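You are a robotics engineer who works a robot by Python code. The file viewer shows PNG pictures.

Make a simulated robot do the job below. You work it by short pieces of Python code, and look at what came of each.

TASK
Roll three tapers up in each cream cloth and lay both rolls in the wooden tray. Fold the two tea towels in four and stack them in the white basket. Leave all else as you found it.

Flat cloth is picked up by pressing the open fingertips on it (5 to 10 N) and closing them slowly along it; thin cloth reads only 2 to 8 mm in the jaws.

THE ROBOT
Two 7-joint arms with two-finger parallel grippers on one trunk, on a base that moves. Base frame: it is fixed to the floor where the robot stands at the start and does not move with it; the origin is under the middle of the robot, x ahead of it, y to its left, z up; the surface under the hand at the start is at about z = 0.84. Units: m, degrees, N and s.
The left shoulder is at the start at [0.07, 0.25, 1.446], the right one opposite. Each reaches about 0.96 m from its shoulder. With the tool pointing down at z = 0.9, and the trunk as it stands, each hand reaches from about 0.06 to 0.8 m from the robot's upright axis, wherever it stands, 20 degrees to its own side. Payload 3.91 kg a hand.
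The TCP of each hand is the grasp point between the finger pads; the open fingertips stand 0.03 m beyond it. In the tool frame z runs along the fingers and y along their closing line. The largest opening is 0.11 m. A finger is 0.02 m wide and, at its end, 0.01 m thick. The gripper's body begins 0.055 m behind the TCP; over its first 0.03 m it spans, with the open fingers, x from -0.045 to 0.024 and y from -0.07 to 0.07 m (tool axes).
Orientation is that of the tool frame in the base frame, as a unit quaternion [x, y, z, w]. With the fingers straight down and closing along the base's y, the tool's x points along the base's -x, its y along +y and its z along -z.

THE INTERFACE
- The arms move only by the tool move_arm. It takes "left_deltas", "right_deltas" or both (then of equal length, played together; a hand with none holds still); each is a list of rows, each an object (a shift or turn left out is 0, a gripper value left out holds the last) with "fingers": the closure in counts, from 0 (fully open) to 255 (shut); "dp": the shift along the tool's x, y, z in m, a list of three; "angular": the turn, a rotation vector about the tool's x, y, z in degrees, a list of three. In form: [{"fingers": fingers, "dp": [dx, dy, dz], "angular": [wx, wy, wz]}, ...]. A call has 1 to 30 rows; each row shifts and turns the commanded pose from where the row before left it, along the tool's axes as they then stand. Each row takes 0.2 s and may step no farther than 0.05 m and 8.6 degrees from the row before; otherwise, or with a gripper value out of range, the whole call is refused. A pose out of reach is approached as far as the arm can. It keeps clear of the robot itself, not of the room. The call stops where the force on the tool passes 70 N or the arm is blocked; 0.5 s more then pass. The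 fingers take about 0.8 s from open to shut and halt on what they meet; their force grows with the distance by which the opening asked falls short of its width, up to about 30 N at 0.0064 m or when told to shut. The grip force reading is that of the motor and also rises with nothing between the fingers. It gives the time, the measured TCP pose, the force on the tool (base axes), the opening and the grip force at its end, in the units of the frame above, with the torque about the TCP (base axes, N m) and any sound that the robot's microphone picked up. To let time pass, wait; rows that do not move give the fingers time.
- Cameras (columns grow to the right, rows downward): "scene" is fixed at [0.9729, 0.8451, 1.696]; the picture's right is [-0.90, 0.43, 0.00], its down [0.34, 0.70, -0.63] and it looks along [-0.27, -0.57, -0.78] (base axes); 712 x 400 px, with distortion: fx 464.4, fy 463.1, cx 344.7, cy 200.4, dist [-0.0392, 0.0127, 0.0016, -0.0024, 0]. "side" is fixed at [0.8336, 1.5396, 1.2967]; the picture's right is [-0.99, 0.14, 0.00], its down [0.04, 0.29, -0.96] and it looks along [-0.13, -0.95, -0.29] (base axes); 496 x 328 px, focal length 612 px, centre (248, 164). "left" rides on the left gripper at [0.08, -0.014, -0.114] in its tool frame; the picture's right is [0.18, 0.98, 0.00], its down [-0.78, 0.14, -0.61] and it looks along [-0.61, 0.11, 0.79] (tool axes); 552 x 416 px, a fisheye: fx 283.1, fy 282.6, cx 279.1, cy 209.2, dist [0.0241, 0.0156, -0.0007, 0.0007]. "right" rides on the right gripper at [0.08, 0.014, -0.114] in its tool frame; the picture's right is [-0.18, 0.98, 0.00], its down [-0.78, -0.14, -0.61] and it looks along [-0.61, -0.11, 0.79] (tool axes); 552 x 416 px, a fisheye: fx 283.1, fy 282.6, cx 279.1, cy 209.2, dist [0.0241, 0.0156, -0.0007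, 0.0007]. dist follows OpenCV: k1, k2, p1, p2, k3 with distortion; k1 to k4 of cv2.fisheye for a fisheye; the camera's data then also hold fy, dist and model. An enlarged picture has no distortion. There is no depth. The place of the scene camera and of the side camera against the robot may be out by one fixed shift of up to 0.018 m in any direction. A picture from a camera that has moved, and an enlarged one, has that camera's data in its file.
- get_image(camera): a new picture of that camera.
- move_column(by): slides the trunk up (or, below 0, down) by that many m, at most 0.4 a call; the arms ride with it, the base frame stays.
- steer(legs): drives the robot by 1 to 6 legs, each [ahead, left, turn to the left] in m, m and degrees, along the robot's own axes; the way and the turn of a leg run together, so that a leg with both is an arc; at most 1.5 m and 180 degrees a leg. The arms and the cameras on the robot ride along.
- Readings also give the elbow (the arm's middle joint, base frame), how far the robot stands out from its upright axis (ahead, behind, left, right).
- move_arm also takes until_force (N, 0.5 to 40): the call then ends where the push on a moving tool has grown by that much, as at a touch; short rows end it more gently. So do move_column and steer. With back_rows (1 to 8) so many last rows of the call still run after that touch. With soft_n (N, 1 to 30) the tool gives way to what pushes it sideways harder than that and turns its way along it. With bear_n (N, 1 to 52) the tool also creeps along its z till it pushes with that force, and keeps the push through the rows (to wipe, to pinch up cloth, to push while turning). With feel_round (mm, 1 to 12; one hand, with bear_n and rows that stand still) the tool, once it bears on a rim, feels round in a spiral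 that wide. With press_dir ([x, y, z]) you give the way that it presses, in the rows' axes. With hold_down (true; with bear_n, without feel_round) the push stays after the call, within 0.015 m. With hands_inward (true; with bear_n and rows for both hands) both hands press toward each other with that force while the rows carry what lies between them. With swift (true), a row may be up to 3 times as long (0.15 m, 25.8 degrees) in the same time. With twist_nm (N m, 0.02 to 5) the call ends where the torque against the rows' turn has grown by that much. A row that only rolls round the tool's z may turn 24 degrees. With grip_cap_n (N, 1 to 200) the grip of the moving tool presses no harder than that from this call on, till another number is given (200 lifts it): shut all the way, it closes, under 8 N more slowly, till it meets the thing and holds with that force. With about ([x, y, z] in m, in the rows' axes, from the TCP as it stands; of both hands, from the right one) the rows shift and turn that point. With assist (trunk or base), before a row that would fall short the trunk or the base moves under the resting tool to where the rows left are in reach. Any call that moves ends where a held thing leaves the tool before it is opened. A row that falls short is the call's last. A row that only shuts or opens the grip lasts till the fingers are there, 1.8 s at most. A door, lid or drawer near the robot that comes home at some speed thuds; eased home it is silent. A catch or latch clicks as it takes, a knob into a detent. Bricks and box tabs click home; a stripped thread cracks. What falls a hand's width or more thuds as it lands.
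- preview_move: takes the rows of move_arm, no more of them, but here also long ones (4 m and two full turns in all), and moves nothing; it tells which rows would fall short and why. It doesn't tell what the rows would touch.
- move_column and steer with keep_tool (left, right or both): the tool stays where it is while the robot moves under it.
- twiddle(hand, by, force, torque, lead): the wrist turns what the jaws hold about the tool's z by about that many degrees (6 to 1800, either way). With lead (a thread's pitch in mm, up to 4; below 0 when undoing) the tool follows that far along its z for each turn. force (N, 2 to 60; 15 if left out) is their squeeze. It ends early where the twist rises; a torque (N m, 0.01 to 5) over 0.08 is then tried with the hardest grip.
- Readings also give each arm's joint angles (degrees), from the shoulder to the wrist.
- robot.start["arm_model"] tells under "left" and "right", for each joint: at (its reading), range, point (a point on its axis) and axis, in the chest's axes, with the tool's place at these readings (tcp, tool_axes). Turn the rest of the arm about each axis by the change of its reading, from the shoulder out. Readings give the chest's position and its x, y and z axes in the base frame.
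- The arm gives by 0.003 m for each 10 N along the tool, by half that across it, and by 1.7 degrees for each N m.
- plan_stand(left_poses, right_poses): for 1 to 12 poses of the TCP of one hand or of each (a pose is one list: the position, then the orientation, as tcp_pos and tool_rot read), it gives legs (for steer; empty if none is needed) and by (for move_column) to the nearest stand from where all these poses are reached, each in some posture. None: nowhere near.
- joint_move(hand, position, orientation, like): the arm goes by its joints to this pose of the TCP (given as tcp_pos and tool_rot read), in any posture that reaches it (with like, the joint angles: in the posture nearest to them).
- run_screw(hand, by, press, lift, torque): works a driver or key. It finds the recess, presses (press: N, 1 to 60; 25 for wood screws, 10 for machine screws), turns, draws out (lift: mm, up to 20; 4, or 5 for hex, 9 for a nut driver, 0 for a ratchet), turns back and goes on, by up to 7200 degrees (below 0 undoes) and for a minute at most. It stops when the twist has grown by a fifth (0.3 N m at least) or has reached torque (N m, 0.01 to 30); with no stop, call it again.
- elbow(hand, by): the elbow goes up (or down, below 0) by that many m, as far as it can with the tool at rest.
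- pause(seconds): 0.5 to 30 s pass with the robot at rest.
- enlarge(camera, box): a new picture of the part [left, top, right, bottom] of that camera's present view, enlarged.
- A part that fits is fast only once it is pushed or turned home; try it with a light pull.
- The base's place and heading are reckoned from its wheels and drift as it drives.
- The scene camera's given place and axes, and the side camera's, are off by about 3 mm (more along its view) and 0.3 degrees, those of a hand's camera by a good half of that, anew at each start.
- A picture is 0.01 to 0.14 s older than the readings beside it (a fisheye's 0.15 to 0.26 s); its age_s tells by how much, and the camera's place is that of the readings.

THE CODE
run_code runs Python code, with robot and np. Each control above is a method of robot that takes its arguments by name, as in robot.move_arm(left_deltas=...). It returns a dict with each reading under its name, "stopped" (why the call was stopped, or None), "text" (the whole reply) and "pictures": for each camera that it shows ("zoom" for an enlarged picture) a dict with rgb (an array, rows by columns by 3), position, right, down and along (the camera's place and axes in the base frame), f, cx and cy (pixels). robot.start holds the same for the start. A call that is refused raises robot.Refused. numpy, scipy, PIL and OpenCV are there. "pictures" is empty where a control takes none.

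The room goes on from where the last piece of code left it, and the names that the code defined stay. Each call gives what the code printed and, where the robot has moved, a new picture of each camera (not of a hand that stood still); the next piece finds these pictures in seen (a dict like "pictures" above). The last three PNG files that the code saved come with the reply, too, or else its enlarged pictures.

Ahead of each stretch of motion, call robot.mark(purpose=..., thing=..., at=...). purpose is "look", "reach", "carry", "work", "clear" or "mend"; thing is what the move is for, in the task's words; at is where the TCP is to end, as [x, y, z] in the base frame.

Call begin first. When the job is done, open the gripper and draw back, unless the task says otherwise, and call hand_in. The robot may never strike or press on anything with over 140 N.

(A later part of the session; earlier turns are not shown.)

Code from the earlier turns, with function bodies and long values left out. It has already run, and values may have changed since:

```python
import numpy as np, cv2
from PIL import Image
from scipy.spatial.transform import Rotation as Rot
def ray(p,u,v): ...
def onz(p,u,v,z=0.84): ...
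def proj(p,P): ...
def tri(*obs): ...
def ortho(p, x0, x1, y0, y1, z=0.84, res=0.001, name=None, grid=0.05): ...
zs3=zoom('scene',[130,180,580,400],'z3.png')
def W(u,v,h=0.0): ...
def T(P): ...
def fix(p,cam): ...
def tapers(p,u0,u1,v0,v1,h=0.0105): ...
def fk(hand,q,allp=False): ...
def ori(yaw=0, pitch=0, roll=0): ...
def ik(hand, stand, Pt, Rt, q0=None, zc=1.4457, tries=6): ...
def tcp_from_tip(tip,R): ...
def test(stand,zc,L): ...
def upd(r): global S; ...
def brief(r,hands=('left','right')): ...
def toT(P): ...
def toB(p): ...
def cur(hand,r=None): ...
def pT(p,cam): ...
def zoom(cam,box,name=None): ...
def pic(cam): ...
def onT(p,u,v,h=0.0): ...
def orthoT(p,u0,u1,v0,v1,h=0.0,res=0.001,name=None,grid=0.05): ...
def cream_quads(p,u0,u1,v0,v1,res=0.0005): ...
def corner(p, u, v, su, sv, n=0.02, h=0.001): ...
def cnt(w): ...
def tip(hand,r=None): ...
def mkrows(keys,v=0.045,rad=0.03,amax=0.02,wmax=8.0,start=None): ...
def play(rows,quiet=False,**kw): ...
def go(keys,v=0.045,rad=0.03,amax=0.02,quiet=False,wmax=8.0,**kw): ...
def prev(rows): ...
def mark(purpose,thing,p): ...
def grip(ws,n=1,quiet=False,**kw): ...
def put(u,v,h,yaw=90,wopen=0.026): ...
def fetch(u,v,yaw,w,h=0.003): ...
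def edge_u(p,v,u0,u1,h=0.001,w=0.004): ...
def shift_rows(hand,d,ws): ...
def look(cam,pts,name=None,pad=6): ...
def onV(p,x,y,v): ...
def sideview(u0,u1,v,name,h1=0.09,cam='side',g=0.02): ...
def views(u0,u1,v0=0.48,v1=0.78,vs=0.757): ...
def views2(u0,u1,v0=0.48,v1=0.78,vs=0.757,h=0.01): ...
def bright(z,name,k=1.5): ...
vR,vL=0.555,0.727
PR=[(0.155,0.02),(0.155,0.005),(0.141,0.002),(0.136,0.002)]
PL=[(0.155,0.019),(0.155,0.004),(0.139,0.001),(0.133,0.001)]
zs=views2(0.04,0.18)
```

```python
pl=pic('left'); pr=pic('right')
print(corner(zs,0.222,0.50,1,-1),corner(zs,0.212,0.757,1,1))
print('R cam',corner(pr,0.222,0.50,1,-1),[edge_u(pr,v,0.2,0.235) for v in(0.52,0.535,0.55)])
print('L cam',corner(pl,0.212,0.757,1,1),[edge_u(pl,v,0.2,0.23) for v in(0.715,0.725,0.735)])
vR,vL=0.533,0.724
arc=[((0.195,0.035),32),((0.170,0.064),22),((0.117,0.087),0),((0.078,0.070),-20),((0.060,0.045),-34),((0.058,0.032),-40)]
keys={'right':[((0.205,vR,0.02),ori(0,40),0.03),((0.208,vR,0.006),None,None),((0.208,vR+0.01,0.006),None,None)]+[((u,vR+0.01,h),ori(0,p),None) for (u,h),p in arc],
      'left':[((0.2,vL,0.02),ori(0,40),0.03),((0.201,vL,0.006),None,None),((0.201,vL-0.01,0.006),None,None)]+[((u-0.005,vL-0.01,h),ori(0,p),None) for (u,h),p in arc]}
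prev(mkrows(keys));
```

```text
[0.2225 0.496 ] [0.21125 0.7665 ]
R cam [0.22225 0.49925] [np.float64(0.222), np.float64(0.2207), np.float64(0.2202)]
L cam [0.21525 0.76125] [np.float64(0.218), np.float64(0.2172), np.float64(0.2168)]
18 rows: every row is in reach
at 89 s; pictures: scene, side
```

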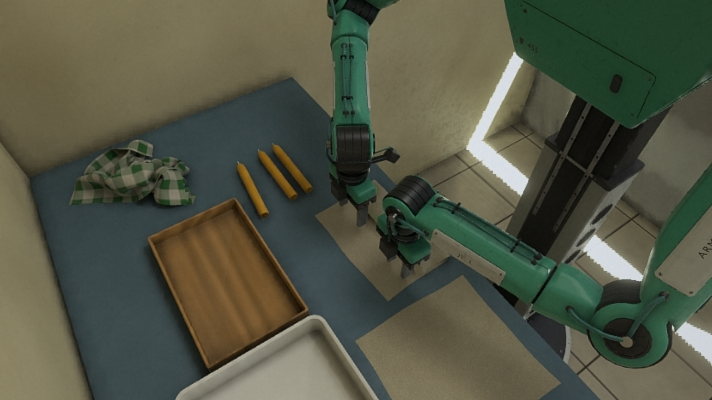

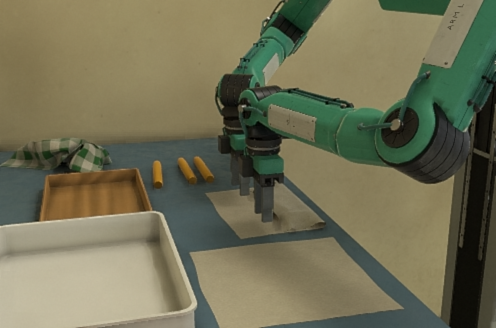

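```python
def downdir(hand): return (cur(hand)[1].T@np.array([0,0,-1.])).round(4).tolist()
def pinch(hands,w0,shift=None,N=6.5,n0=4,step=0.004):
    play({h:[{}]*n0 for h in hands},bear_n=N,press_dir=downdir(hands[0]))
    k=int(np.ceil(w0/step)); ws=list(np.linspace(w0,0,k+1)[1:])
    rows={h:shift_rows(h,(shift or {}).get(h,(0,0,0)),ws)+[{}]*2 for h in hands}
    return play(rows,bear_n=N,press_dir=downdir(hands[0]))
vR,vL=0.535,0.725
mark('reach','cream cloth',(0.2085,vR,0.007))
r=go({'right':[((0.2085,vR,0.022),ori(0,40),0.03),((0.2085,vR,0.0095),None,None)],'left':[((0.205,vL,0.022),ori(0,40),0.03),((0.205,vL,0.0085),None,None)]},v=[0.03,0.008],rad=0.006)
mark('work','cream cloth',(0.2085,vR+0.009,0.007))
r=pinch(['right','left'],0.03,{'right':(0,0.009,0),'left':(0,-0.009,0)})
z=zoom('right',[170,60,400,240],'z1.png'); z=zoom('left',[170,60,400,240],'z3.png'); sideview(0.08,0.26,0.72,'z2.png');
```

```text
t 91.0 stopped: None
  right tip [0.209  0.5347 0.0098] z [-0.64 -0.   -0.77] y [ 0.  1. -0.] F [-0.2, 0.0, 0.0] w 0.03 g 0.0 q [34.4, 30.1, -61.5, 70.4, 69.5, -103.9, 34.5] el [0.06 0.35 0.32]
  left tip [0.2056 0.7251 0.0076] z [-0.65  0.   -0.76] y [0. 1. 0.] F [0.2, 0.6, 0.1] w 0.0298 g 0.1 q [37.8, -5.4, -62.0, 47.3, 60.8, -102.0, 46.5] el [0.1  0.98 0.3 ]
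t 92.1 stopped: None
  right tip [0.2087 0.5344 0.0056] z [-0.64 -0.   -0.77] y [ 0.  1. -0.] F [-1.9, -0.3, 9.9] w 0.03 g 0.1 q [34.4, 29.5, -61.6, 69.0, 69.2, -103.5, 33.6] el [0.06 0.35 0.32]
  left tip [0.2055 0.7251 0.0048] z [-0.65  0.   -0.76] y [0. 1. 0.] F [-1.8, 0.8, 7.8] w 0.0298 g 0.0 q [38.0, -6.0, -62.1, 45.6, 60.8, -101.5, 45.7] el [0.1  0.97 0.3 ]
t 94.3 stopped: None
  right tip [0.2096 0.5422 0.0056] z [-0.64 -0.   -0.76] y [-0.  1. -0.] F [-0.8, -1.6, 6.7] w 0.0018 g 18.1 q [34.5, 28.8, -61.6, 69.0, 69.2, -103.8, 34.2] el [0.06 0.36 0.31]
  left tip [0.206  0.717  0.0046] z [-0.65 -0.   -0.76] y [-0.  1. -0.] F [0.6, 1.9, 4.2] w 0.0016 g 24.9 q [38.3, -7.1, -61.9, 44.3, 60.6, -101.2, 45.7] el [0.1  0.97 0.3 ]
at 94 s; pictures: scene, right, left, side, z1.png, z3.png, z2.png
```

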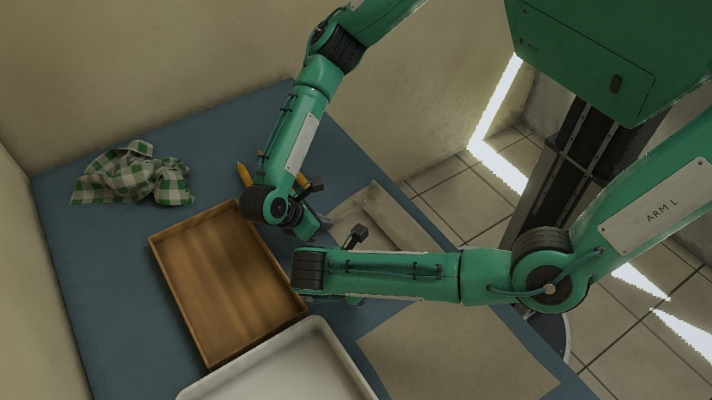

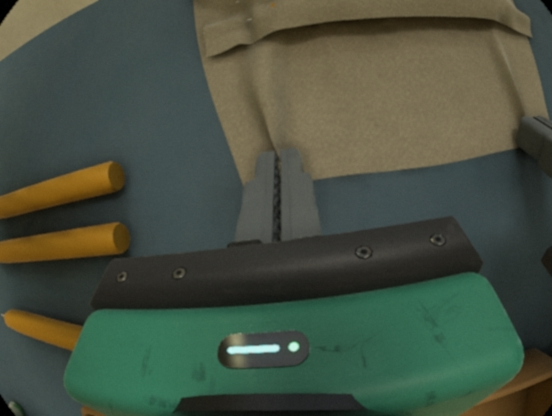

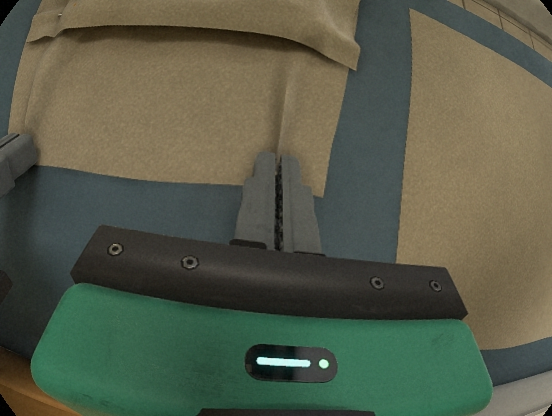

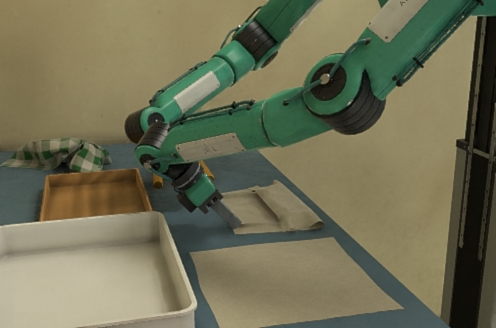

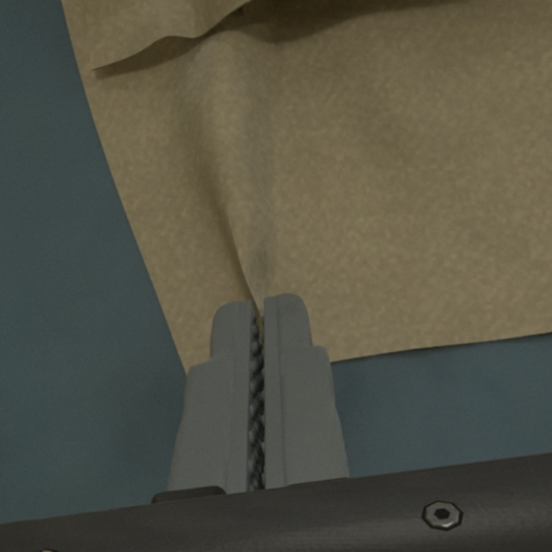

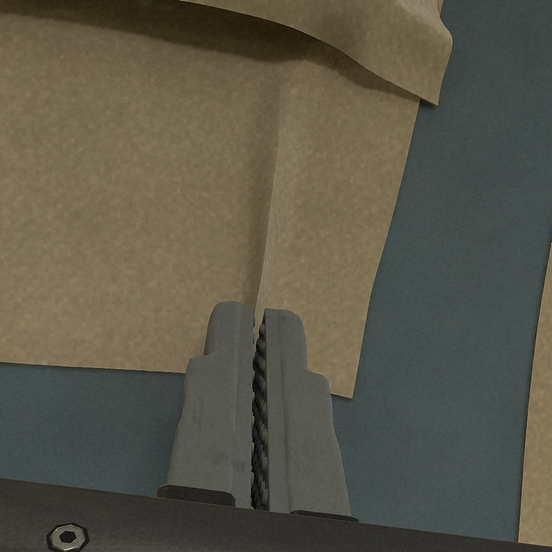

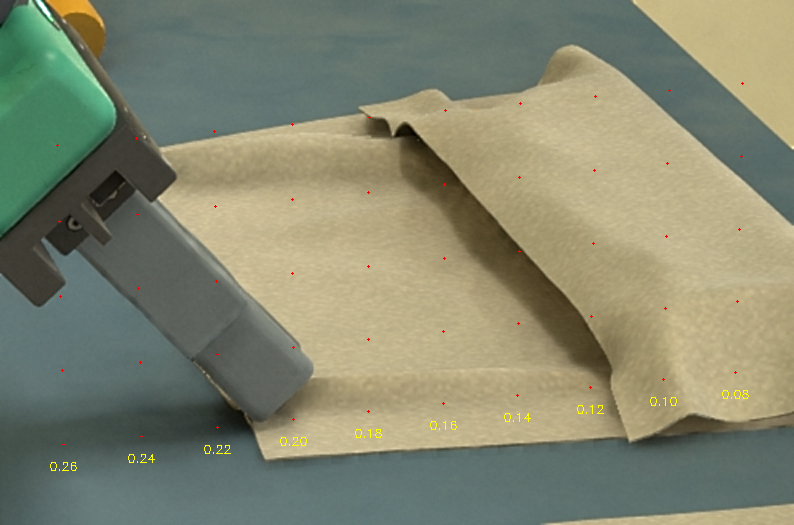

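```python
mark('work','cream cloth',(0.058,0.542,0.032))
arc=[((0.200,0.035),32),((0.174,0.067),20),((0.117,0.088),-3),((0.075,0.070),-23)]
keys={'right':[((u,0.5422-0.0005*(i+1),h),ori(0,p),None) for i,((u,h),p) in enumerate(arc)],
      'left':[((u-0.004,0.717+0.0005*(i+1),h-0.001),ori(0,p),None) for i,((u,h),p) in enumerate(arc)]}
r=go(keys,v=0.02,rad=0.025,wmax=7)
sideview(0.02,0.17,0.74,'z2.png',h1=0.1); z=look('scene',[(0.02,0.48,0),(0.2,0.48,0),(0.02,0.78,0),(0.2,0.78,0),(0.05,0.5,0.1)]); bright(z,'z3.png')
```

```text
t 97.2 stopped: None
  right tip [0.0745 0.5413 0.0671] z [ 0.4  -0.   -0.92] y [0. 1. 0.] F [0.1, -0.1, 0.0] w 0.0016 g 17.4 q [1.4, 57.1, -66.0, 130.5, -1.8, -70.6, 77.9] el [-0.14  0.21  0.37]
  left tip [0.0705 0.718  0.0663] z [ 0.4   0.   -0.92] y [-0.  1.  0.] F [0.0, 0.4, 0.3] w 0.0016 g 24.4 q [23.9, 10.6, -92.3, 109.5, -0.2, -99.0, 92.4] el [0.01 1.09 0.24]
at 97 s; pictures: scene, right, left, side, z2.png, z3.png
```

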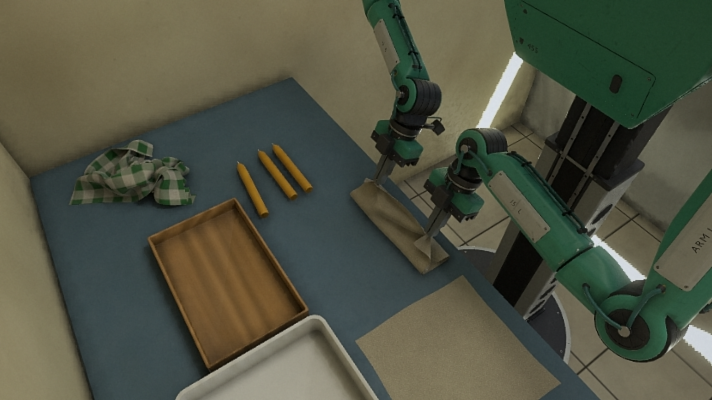

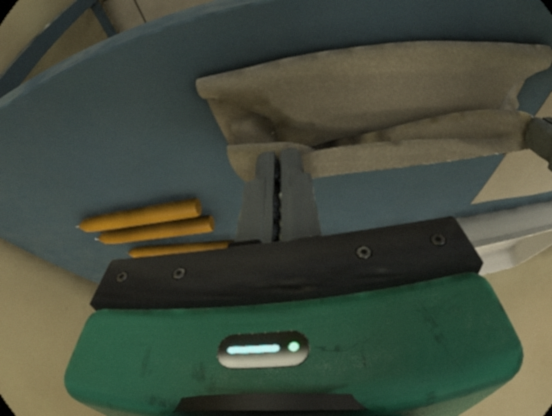

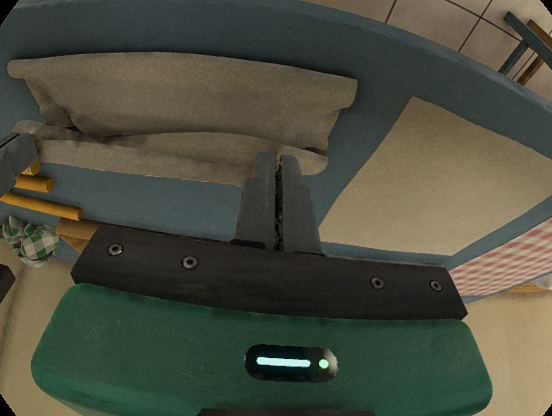

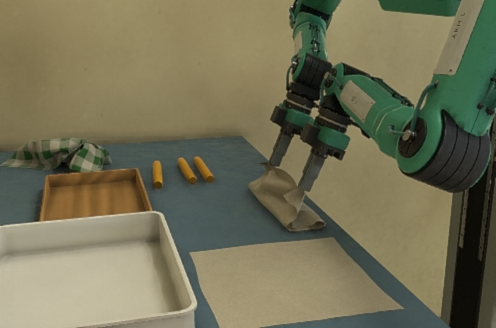

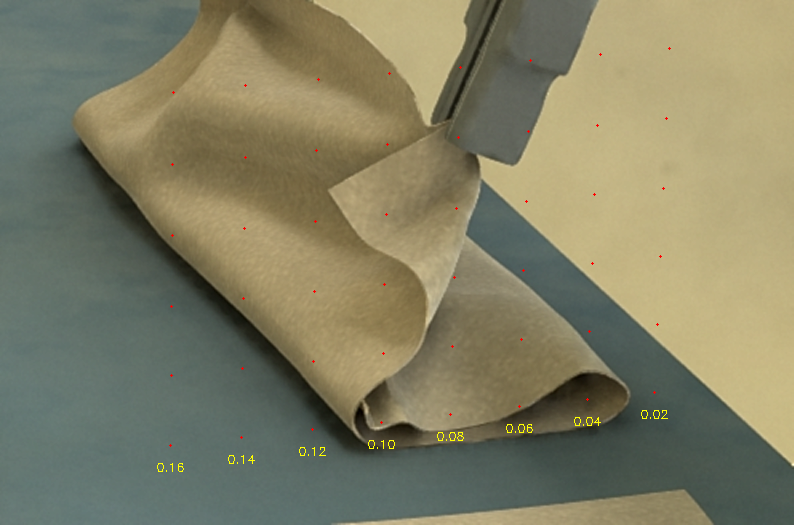

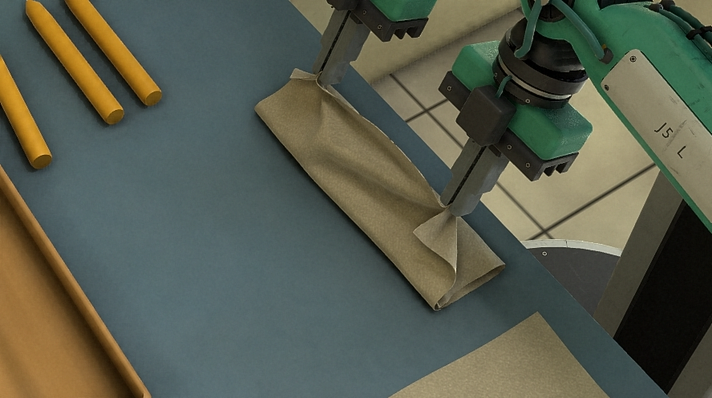

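```python
bright(zoom('right',[190,30,552,200]),'z1.png',1.6); bright(zoom('left',[0,30,370,200]),'z2.png',1.3)
```

```text
at 97 s; pictures: z1.png, z2.png
```

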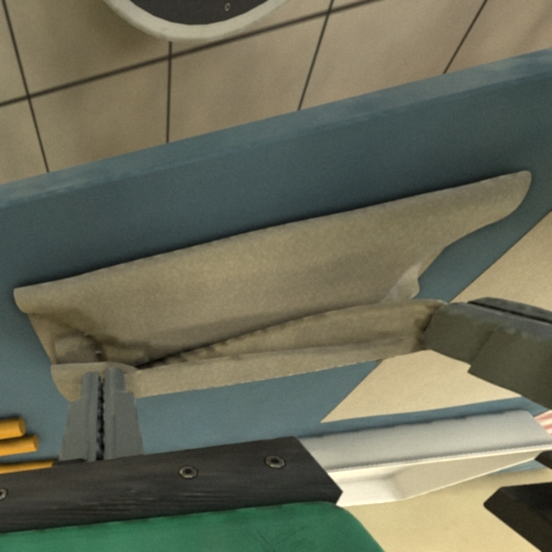

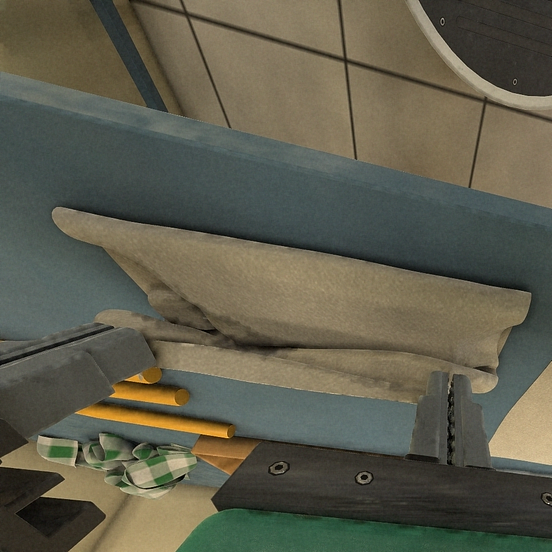

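```python
arc=[((0.052,0.052),-33),((0.036,0.028),-42)]
keys={'right':[((u,0.5395,h),ori(0,p),None) for i,((u,h),p) in enumerate(arc)],
      'left':[((u-0.004,0.7195,h-0.001),ori(0,p),None) for i,((u,h),p) in enumerate(arc)]}
r=go(keys,v=0.012,rad=0.015,wmax=6)
sideview(0.0,0.14,0.74,'z2.png',h1=0.07); z=look('scene',[(0.0,0.48,0),(0.16,0.48,0),(0.0,0.78,0),(0.16,0.78,0),(0.05,0.5,0.06)]); bright(z,'z3.png')
```

```text
t 98.9 stopped: None
  right tip [0.0354 0.5397 0.028 ] z [ 0.67  0.   -0.75] y [-0.  1.  0.] F [0.5, 1.4, 0.3] w 0.0016 g 18.0 q [-12.4, 54.3, -68.5, 121.4, -40.7, -62.8, 95.9] el [-0.2   0.22  0.36]
  left tip [0.0309 0.7198 0.0269] z [ 0.67 -0.   -0.75] y [0. 1. 0.] F [0.7, -1.7, 0.1] w 0.0016 g 25.1 q [19.5, 9.1, -105.8, 101.6, -24.2, -98.4, 103.3] el [-0.02  1.08  0.23]
at 99 s; pictures: scene, right, left, side, z2.png, z3.png
```

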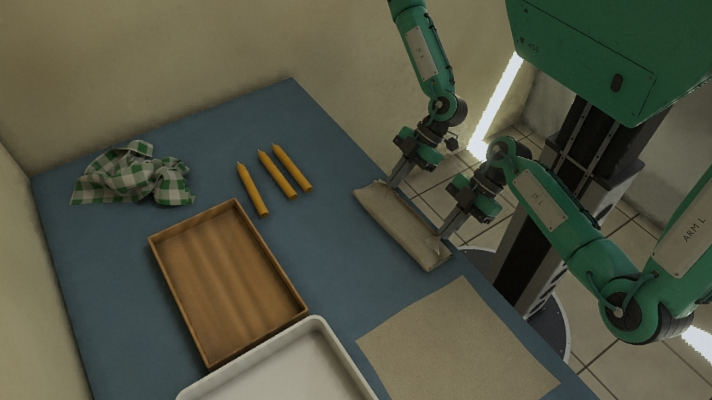

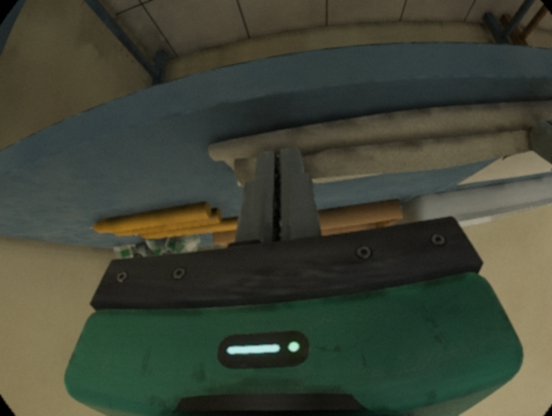

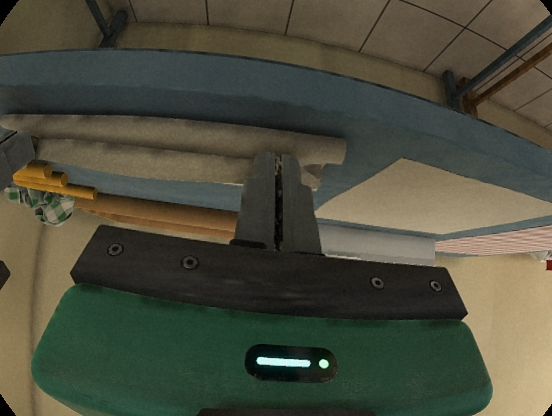

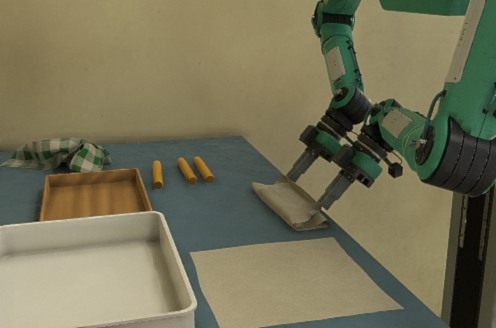

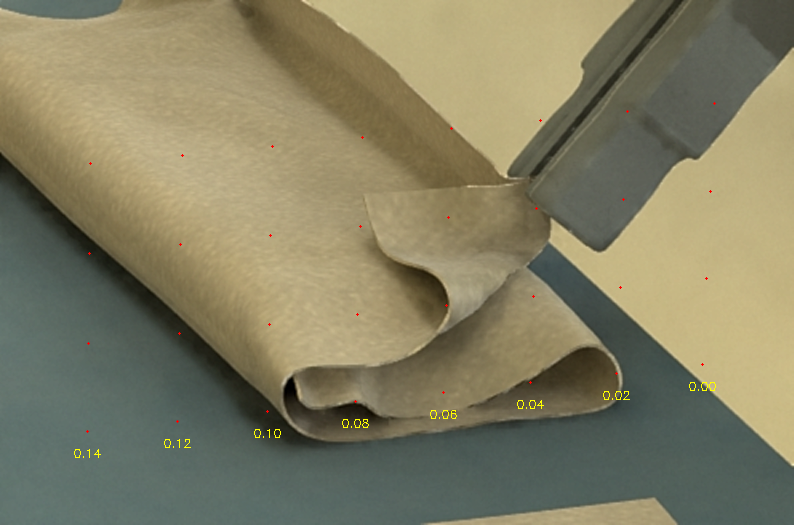

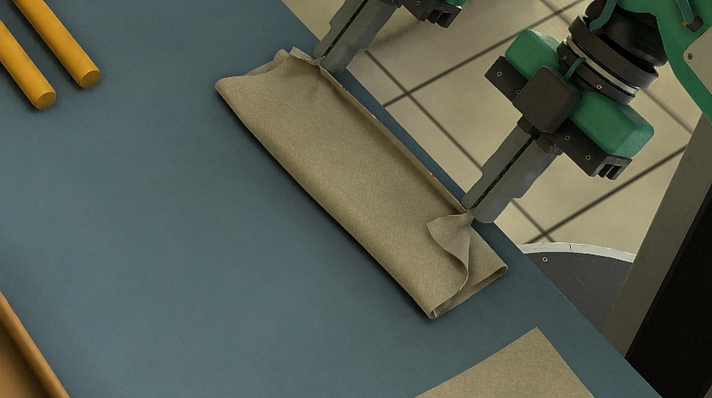

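```python
mark('clear','cream cloth',(0.03,0.5395,0.06))
r=play({h:[{'fingers':cnt(w)} for w in (0.015,0.03)] for h in('right','left')},quiet=True)
r=go({'right':[((0.018,0.5395,0.034),None,None),((0.03,0.5395,0.07),ori(0,-22),None)],'left':[((0.014,0.7195,0.033),None,None),((0.026,0.7195,0.07),ori(0,-22),None)]},v=0.015,rad=0.012)
sideview(0.0,0.14,0.76,'z2.png',h1=0.07); z=look('scene',[(0.0,0.48,0),(0.16,0.48,0),(0.0,0.78,0),(0.16,0.78,0),(0.05,0.5,0.06)]); bright(z,'z3.png')
A=zoom('left',[0,10,370,260]); B=zoom('right',[140,10,552,260])
ims=[orthoT(p,0.0,0.13,0.48,0.78,h=0.015,res=0.0004,grid=0.02) for p in(A,B,z)]
Image.fromarray(np.clip(np.vstack(ims)*1.5,0,255).astype(np.uint8)).save('o1.png')
```

```text
t 106.2 stopped: None
  right tip [0.0302 0.5397 0.0698] z [ 0.37  0.   -0.93] y [0. 1. 0.] F [0.1, 0.0, 0.2] w 0.0308 g 0.0 q [-3.7, 58.8, -66.7, 133.4, -5.5, -71.5, 80.0] el [-0.16  0.2   0.38]
  left tip [0.0251 0.7197 0.0701] z [ 0.37 -0.   -0.93] y [ 0.  1. -0.] F [-0.1, -0.1, -0.1] w 0.0306 g 0.0 q [20.8, 10.5, -94.5, 112.5, -2.1, -101.7, 94.0] el [-0.01  1.09  0.23]
at 106 s; pictures: scene, right, left, side, z2.png, z3.png, o1.png
```

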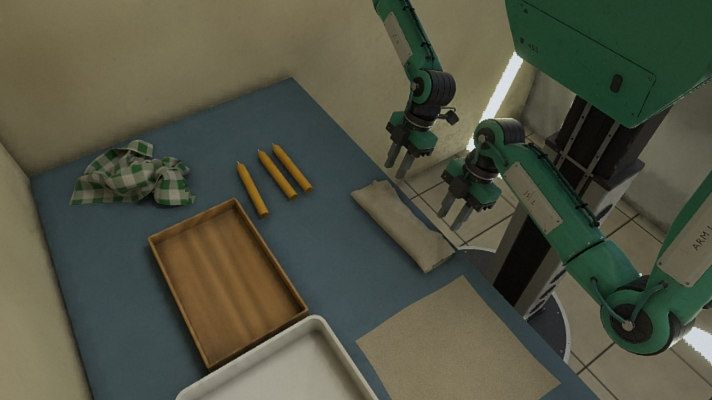

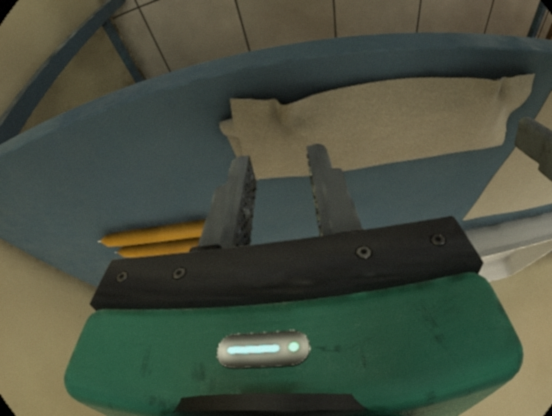

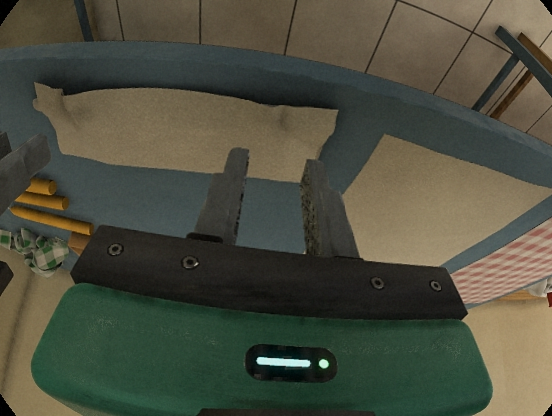

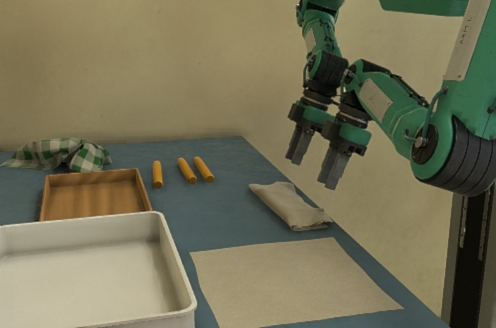

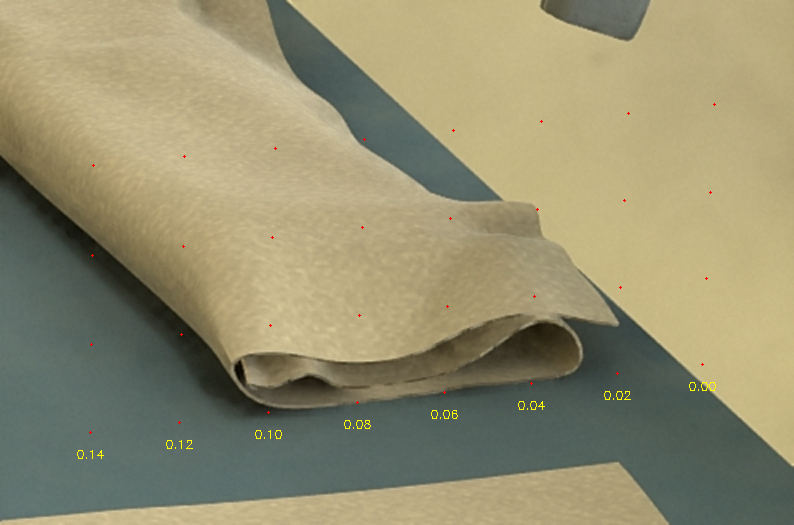

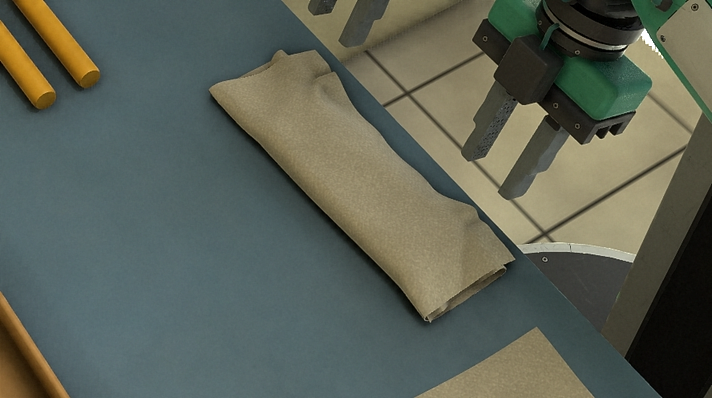

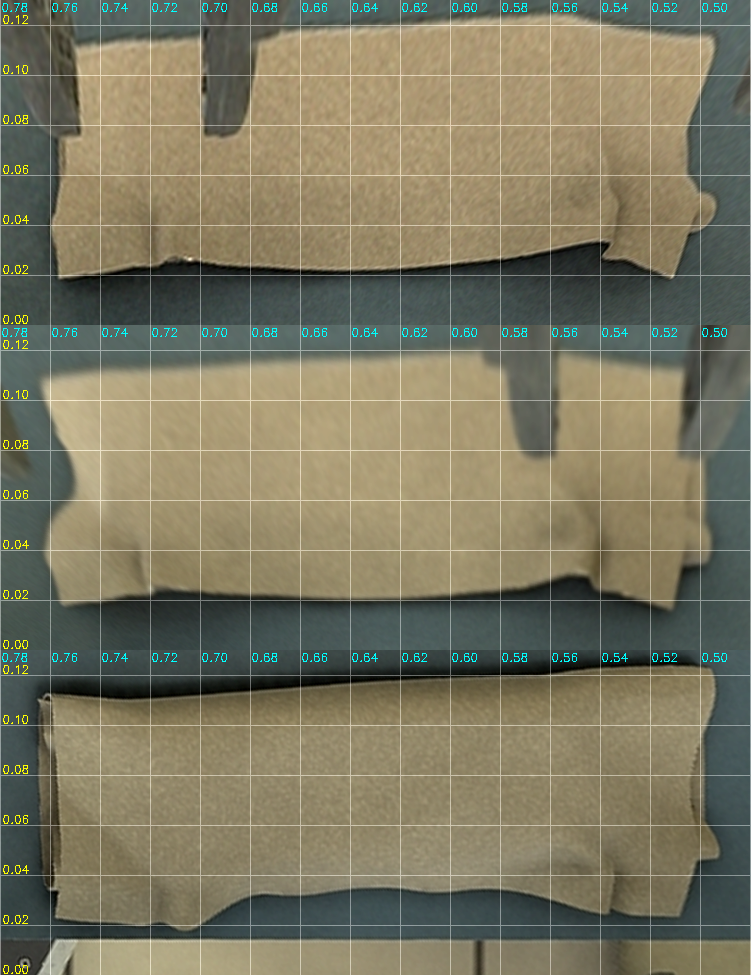

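```python
zs=look('scene',[(0.15,0.22,0),(0.35,0.22,0),(0.15,0.47,0),(0.35,0.47,0)])
print(tapers(zs,0.12,0.345,0.2,0.5))
s0=pT(zs3,'scene')
print('c2 near',[(v,edge_u(s0,v,0.02,0.07)) for v in(0.82,0.85,0.89,0.94,1.0,1.03,1.06)])
print('c2 far',[(v,edge_u(s0,v,0.29,0.335)) for v in(0.82,0.85,0.87)])
mark('reach','taper',(0.196,0.344,0.003))
keys={'right':[((0.196,0.344,0.055),ori(89.6),0.034),((0.1945,0.344,0.003),None,None)],
      'left':[((0.05,1.10,0.11),ori(0,-30),None),((0.05,1.17,0.11),None,None)]}
rows=mkrows(keys,v=[0.045,0.03],rad=0.02); r=prev(rows)
if 'every row' in r['text']:
    play(rows); grip({'right':0.016},n=2)
```

```text
[{'c': array([0.1963, 0.3398]), 'ang': np.float64(-0.4), 'L': np.float64(0.1915), 'w': np.float64(0.0205)}, {'c': array([0.2384, 0.3395]), 'ang': np.float64(-0.3), 'L': np.float64(0.192), 'w': np.float64(0.0203)}, {'c': array([0.3115, 0.3498]), 'ang': np.float64(-6.4), 'L': np.float64(0.192), 'w': np.float64(0.0194)}]
c2 near [(0.82, np.float64(0.042)), (0.85, np.float64(0.0445)), (0.89, np.float64(0.0465)), (0.94, np.float64(0.0465)), (1.0, np.float64(0.0485)), (1.03, np.float64(0.0475)), (1.06, np.float64(0.0448))]
c2 far [(0.82, np.float64(0.314)), (0.85, np.float64(0.314)), (0.87, np.float64(0.315))]
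16 rows: every row is in reach
t 110.4 stopped: None
  right tip [0.1944 0.3453 0.0041] z [-0.01 -0.01 -1.  ] y [-1.    0.01  0.01] F [0.3, -0.1, 0.2] w 0.0336 g 0.1 q [33.0, 65.3, -77.6, 96.1, 59.0, -54.4, -51.3] el [-0.05  0.18  0.45]
  left tip [0.0499 1.17   0.1095] z [ 0.5   0.   -0.87] y [-0.  1.  0.] F [-0.4, 0.1, -0.2] w 0.0306 g 0.0 q [25.1, 85.3, -99.2, 133.3, -18.9, -49.9, 103.3] el [-0.13  1.43  0.55]
t 111.3 stopped: None
  right tip [0.1948 0.3449 0.004 ] z [-0. -0. -1.] y [-1.    0.01  0.  ] F [0.0, 0.0, 0.3] w 0.0192 g 14.3 q [32.9, 65.4, -77.5, 96.0, 59.4, -54.1, -51.6] el [-0.05  0.18  0.45]
at 111 s; pictures: scene, right, left, side, 261_zoom.png
```

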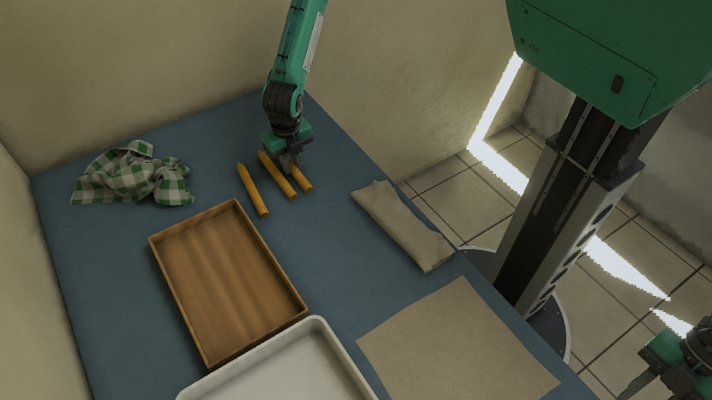

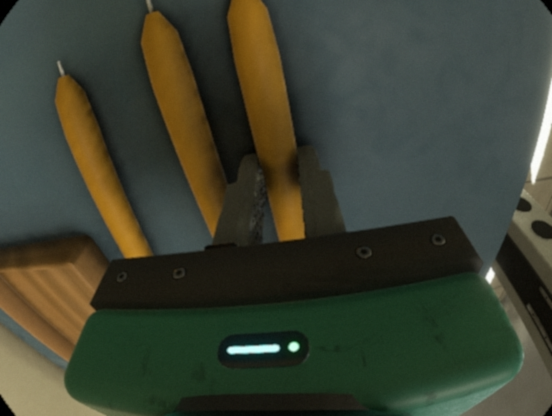

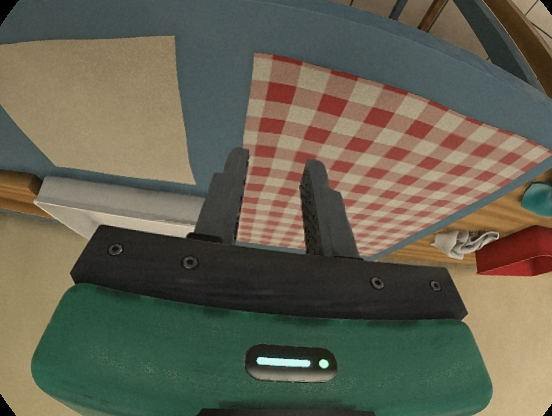

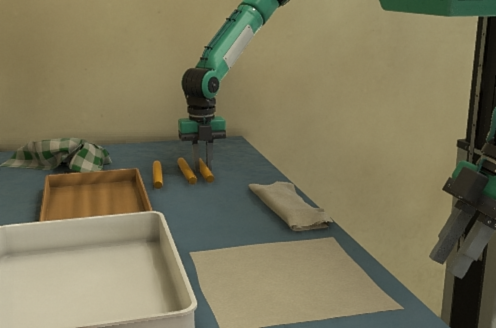

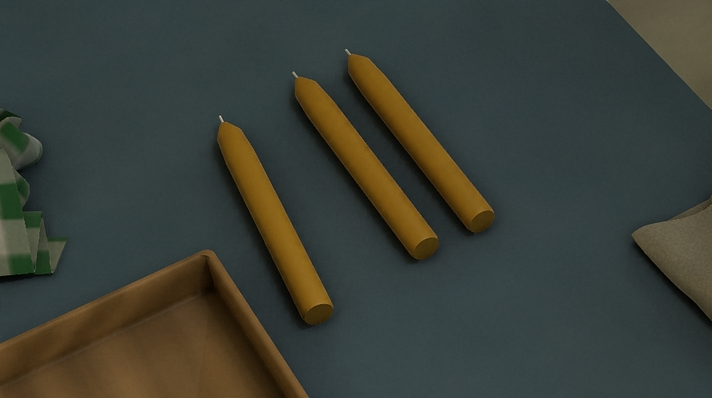

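```python
def put(u,v,h,yaw=90,wopen=0.026,hc=0.06):
    t=tip('right'); mark('carry','taper',(u,v,h))
    rows=mkrows({'right':[((t[0],t[1],hc),None,None),((u,v,hc),ori(yaw),None),((u,v,h+0.008),None,None),((u,v,h),None,None)]},v=[0.04,0.047,0.03,0.008],rad=0.025)
    q=prev(rows); assert 'every row' in q['text']
    r=play(rows)
    mark('clear','taper',(u,v,0.04)); return grip({'right':wopen},quiet=True)
def fetch(u,v,yaw,w,h=0.003,hc=0.055):
    t=tip('right'); mark('reach','taper',(u,v,h))
    go({'right':[((t[0],t[1],hc),None,None),((u,v,hc),ori(yaw),w),((u,v,h),None,None)]},v=[0.045,0.047,0.03],rad=0.022,quiet=True)
    return grip({'right':0.016},n=2)
put(0.1425,0.945,0.0048)
fetch(0.2385,0.3445,89.6,0.038)
zs=look('scene',[(0.05,0.8,0),(0.3,0.8,0),(0.05,1.08,0),(0.2,1.0,0)],'z1.png')
print(tapers(zs,0.08,0.25,0.8,1.08))
```

```text
19 rows: every row is in reach
t 115.5 stopped: None
  right tip [0.1409 0.9468 0.0032] z [-0.  0. -1.] y [-1.  0.  0.] F [0.0, 0.7, 2.0] w 0.0192 g 14.8 q [34.9, -4.2, -86.7, 76.5, 34.8, -84.1, -8.0] el [0.08 0.58 0.28]
t 122.2 stopped: None
  right tip [0.2423 0.345  0.0045] z [ 0. -0. -1.] y [-1. -0. -0.] F [0.0, 0.1, 0.1] w 0.0192 g 14.0 q [36.1, 61.2, -76.1, 89.5, 62.4, -56.5, -56.7] el [-0.02  0.19  0.44]
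[{'c': array([0.1387, 0.9405]), 'ang': np.float64(0.2), 'L': np.float64(0.184), 'w': np.float64(0.0211)}]
at 122 s; pictures: scene, right, side, z1.png
```

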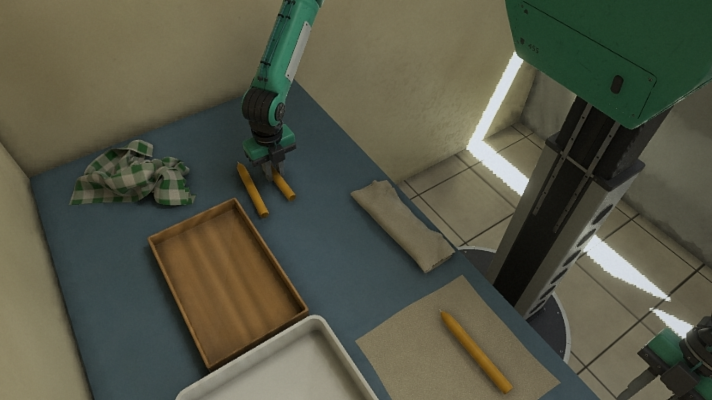

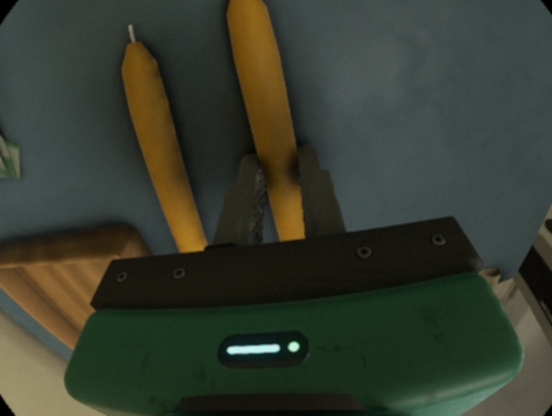

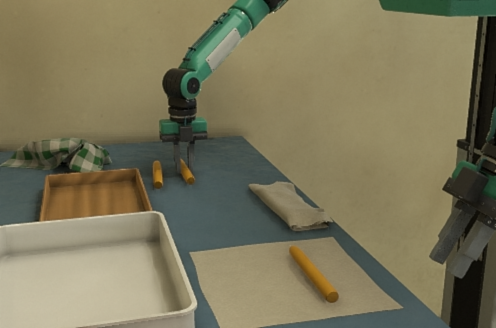

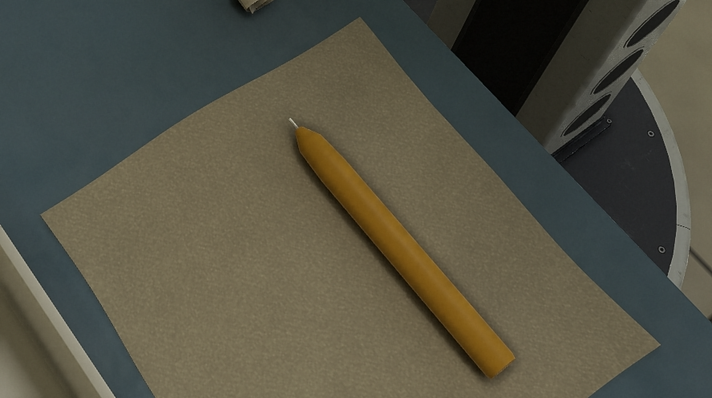

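```python
CMD={h:cur(h)[1] for h in('left','right')}
_mk=mkrows
def mkrows(keys,v=0.045,rad=0.03,amax=0.02,wmax=8.0,start=None):
    if start is None:
        start={}
        for h in keys:
            p,R=cur(h)
            if np.degrees(Rot.from_matrix(R.T@CMD[h]).magnitude())>1.5: CMD[h]=R
            start[h]=(p,CMD[h])
    return _mk(keys,v,rad,amax,wmax,start)
def play(rows,quiet=False,**kw):
    N=len(next(iter(rows.values()))); nch=int(np.ceil(N/30)); sz=int(np.ceil(N/nch))
    for i in range(0,N,sz):
        r=upd(robot.move_arm(**{h+'_deltas':L[i:i+sz] for h,L in rows.items()},**kw))
        extra=[l for l in r['text'].split('\n') if l.split(':')[0] not in r]
        if extra: print('NOTE',extra)
        for h,L in rows.items():
            turned=False
            for row in L[i:i+sz]:
                a=np.array(row.get('angular',[0,0,0]),float); turned|=np.linalg.norm(a)>0.2
                CMD[h]=CMD[h]@Rot.from_rotvec(np.radians(a)).as_matrix()
            if r['stopped'] and turned: CMD[h]=cur(h)[1]
        if r['stopped']: break
    if not quiet or r['stopped']: brief(r,list(rows))
    return r
mark('carry','taper',(0.179,0.945,0.005)); t=tip('right')
go({'right':[((t[0],t[1],0.06),None,None),((0.179,0.945,0.06),ori(90),None),((0.179,0.945,0.03),None,None)]},v=[0.04,0.047,0.03],rad=0.025)
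go({'right':[((0.179,0.945,0.012),None,None),((0.179,0.945,0.005),None,None)]},v=[0.02,0.006],rad=0)
mark('clear','taper',(0.179,0.945,0.03)); grip({'right':0.026},quiet=True)
mark('work','tapers',(0.160,0.942,0.006))
go({'right':[((0.179,0.945,0.032),None,None),((0.160,0.942,0.032),None,0.078),((0.160,0.942,0.032),None,None)]},v=0.02,rad=0.004,quiet=True)
go({'right':[((0.160,0.942,0.006),None,None)]},v=0.015,quiet=True)
r=play({'right':[{'fingers':cnt(w)} for w in (0.064,0.056,0.049,0.044,0.040)]})
z=zoom('right',[120,0,440,280],'z1.png')
```

```text
t 126.7 stopped: None
  right tip [0.1815 0.9455 0.0283] z [ 0. -0. -1.] y [-1.  0. -0.] F [0.1, 0.0, -0.3] w 0.0192 g 13.7 q [38.7, -4.4, -84.4, 75.6, 37.9, -85.5, -10.6] el [0.1  0.58 0.29]
t 127.7 stopped: None
  right tip [0.1791 0.9448 0.0054] z [ 0. -0. -1.] y [-1.  0. -0.] F [0.2, 0.0, -0.2] w 0.0192 g 13.7 q [37.4, -4.9, -85.1, 72.4, 37.0, -82.7, -11.6] el [0.09 0.59 0.29]
t 132.2 stopped: None
  right tip [0.1607 0.9413 0.0066] z [ 0.  0. -1.] y [-1. -0.  0.] F [-0.1, 0.2, 0.0] w 0.0404 g 0.0 q [36.8, -3.8, -86.4, 75.6, 36.7, -83.6, -9.2] el [0.09 0.58 0.29]
at 132 s; pictures: scene, right, side, z1.png
```

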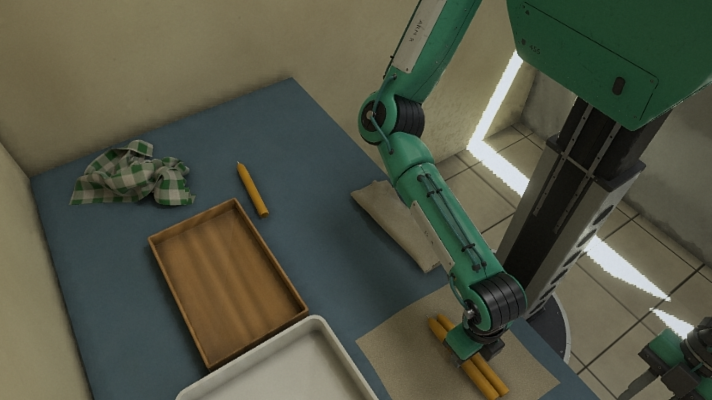

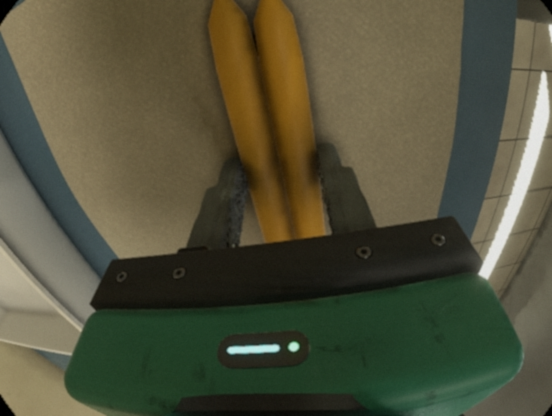

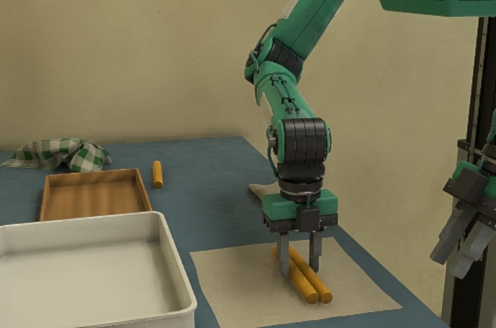

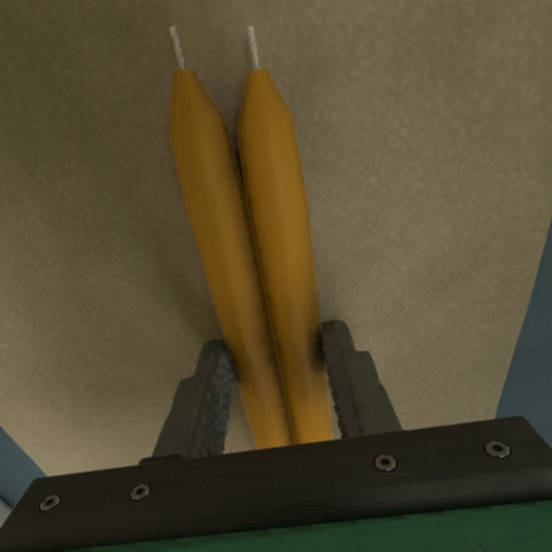

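```python
mark('clear','tapers',(0.160,0.942,0.05)); grip({'right':0.05},quiet=True)
mark('reach','taper',(0.3125,0.354,0.005)); t=tip('right')
go({'right':[((t[0],t[1],0.055),None,None),((0.3125,0.354,0.055),ori(83.6),0.04),((0.3125,0.354,0.03),None,None)]},v=[0.04,0.047,0.03],rad=0.022)
go({'right':[((0.3125,0.354,0.0052),None,None)]},v=0.015,quiet=True)
grip({'right':0.016},n=2)
zs=look('scene',[(0.1,0.8,0),(0.25,0.8,0),(0.1,1.08,0),(0.2,1.0,0)],'z1.png')
print(tapers(zs,0.08,0.25,0.8,1.08))
```

```text
t 137.2 stopped: None
  right tip [0.3101 0.3542 0.0304] z [ 0.  0. -1.] y [-0.99  0.11 -0.  ] F [0.1, 0.0, 0.3] w 0.0404 g 0.0 q [40.7, 55.6, -71.8, 82.6, 65.3, -63.5, -55.2] el [0.01 0.21 0.42]
t 139.1 stopped: None
  right tip [0.313  0.3539 0.0052] z [-0.  0. -1.] y [-0.99  0.11  0.  ] F [0.0, -0.2, 0.1] w 0.0192 g 14.6 q [39.6, 53.2, -72.0, 78.3, 65.0, -61.5, -56.7] el [0.02 0.23 0.41]
[{'c': array([0.1464, 0.9407]), 'ang': np.float64(0.1), 'L': np.float64(0.1845), 'w': np.float64(0.018)}, {'c': array([0.1692, 0.9368]), 'ang': np.float64(0.0), 'L': np.float64(0.1845), 'w': np.float64(0.0205)}]
at 139 s; pictures: scene, right, side, z1.png
```

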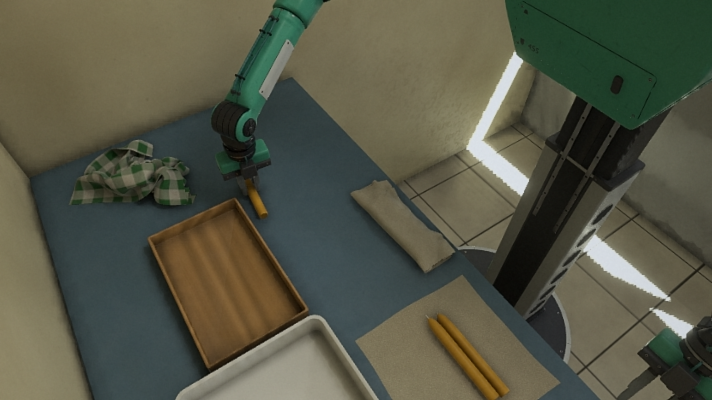

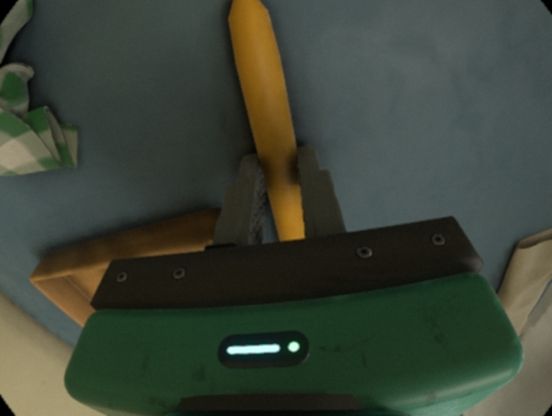

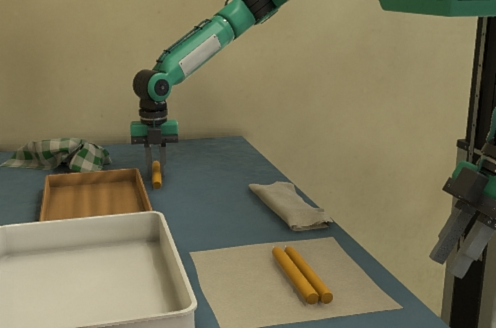

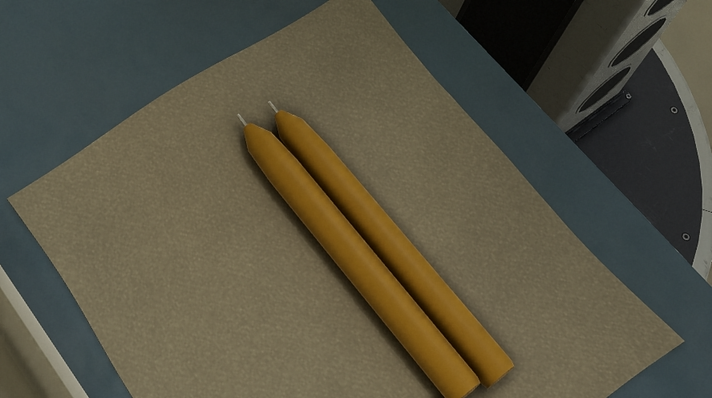

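```python
mark('carry','taper',(0.1606,0.944,0.022)); t=tip('right')
go({'right':[((t[0],t[1],0.05),None,None),((0.28,0.45,0.068),ori(86),None),((0.1606,0.944,0.068),ori(90),None),((0.1606,0.944,0.04),None,None)]},v=[0.04,0.047,0.047,0.03],rad=0.025)
go({'right':[((0.1606,0.944,0.028),None,None)]},v=0.01,quiet=True)
r=go({'right':[((0.1606,0.944,0.0205),None,None)]},v=0.002,until_force=2)
z=zoom('right',[150,0,400,260],'z1.png'); sideview(0.11,0.21,1.03,'z2.png',h1=0.05);
```

```text
t 142.9 stopped: None
  right tip [0.1629 0.9451 0.0391] z [ 0. -0. -1.] y [-1.    0.01 -0.  ] F [0.1, 0.0, -0.4] w 0.0192 g 14.3 q [38.1, -3.7, -85.1, 79.4, 37.4, -87.4, -7.8] el [0.1  0.58 0.29]
t 145.8 stopped: stopped in row 4 (right hand): the force on the tool changed by as much as was asked; the commanded pose now lies on the row's line, as far along as the tool got
  right tip [0.161  0.9436 0.0222] z [ 0. -0. -1.] y [-1.    0.01 -0.  ] F [-0.2, -0.2, 0.1] w 0.0192 g 14.6 q [37.2, -3.8, -85.7, 77.5, 36.7, -85.5, -8.4] el [0.09 0.58 0.29]
at 146 s; pictures: scene, right, side, z1.png, z2.png
```

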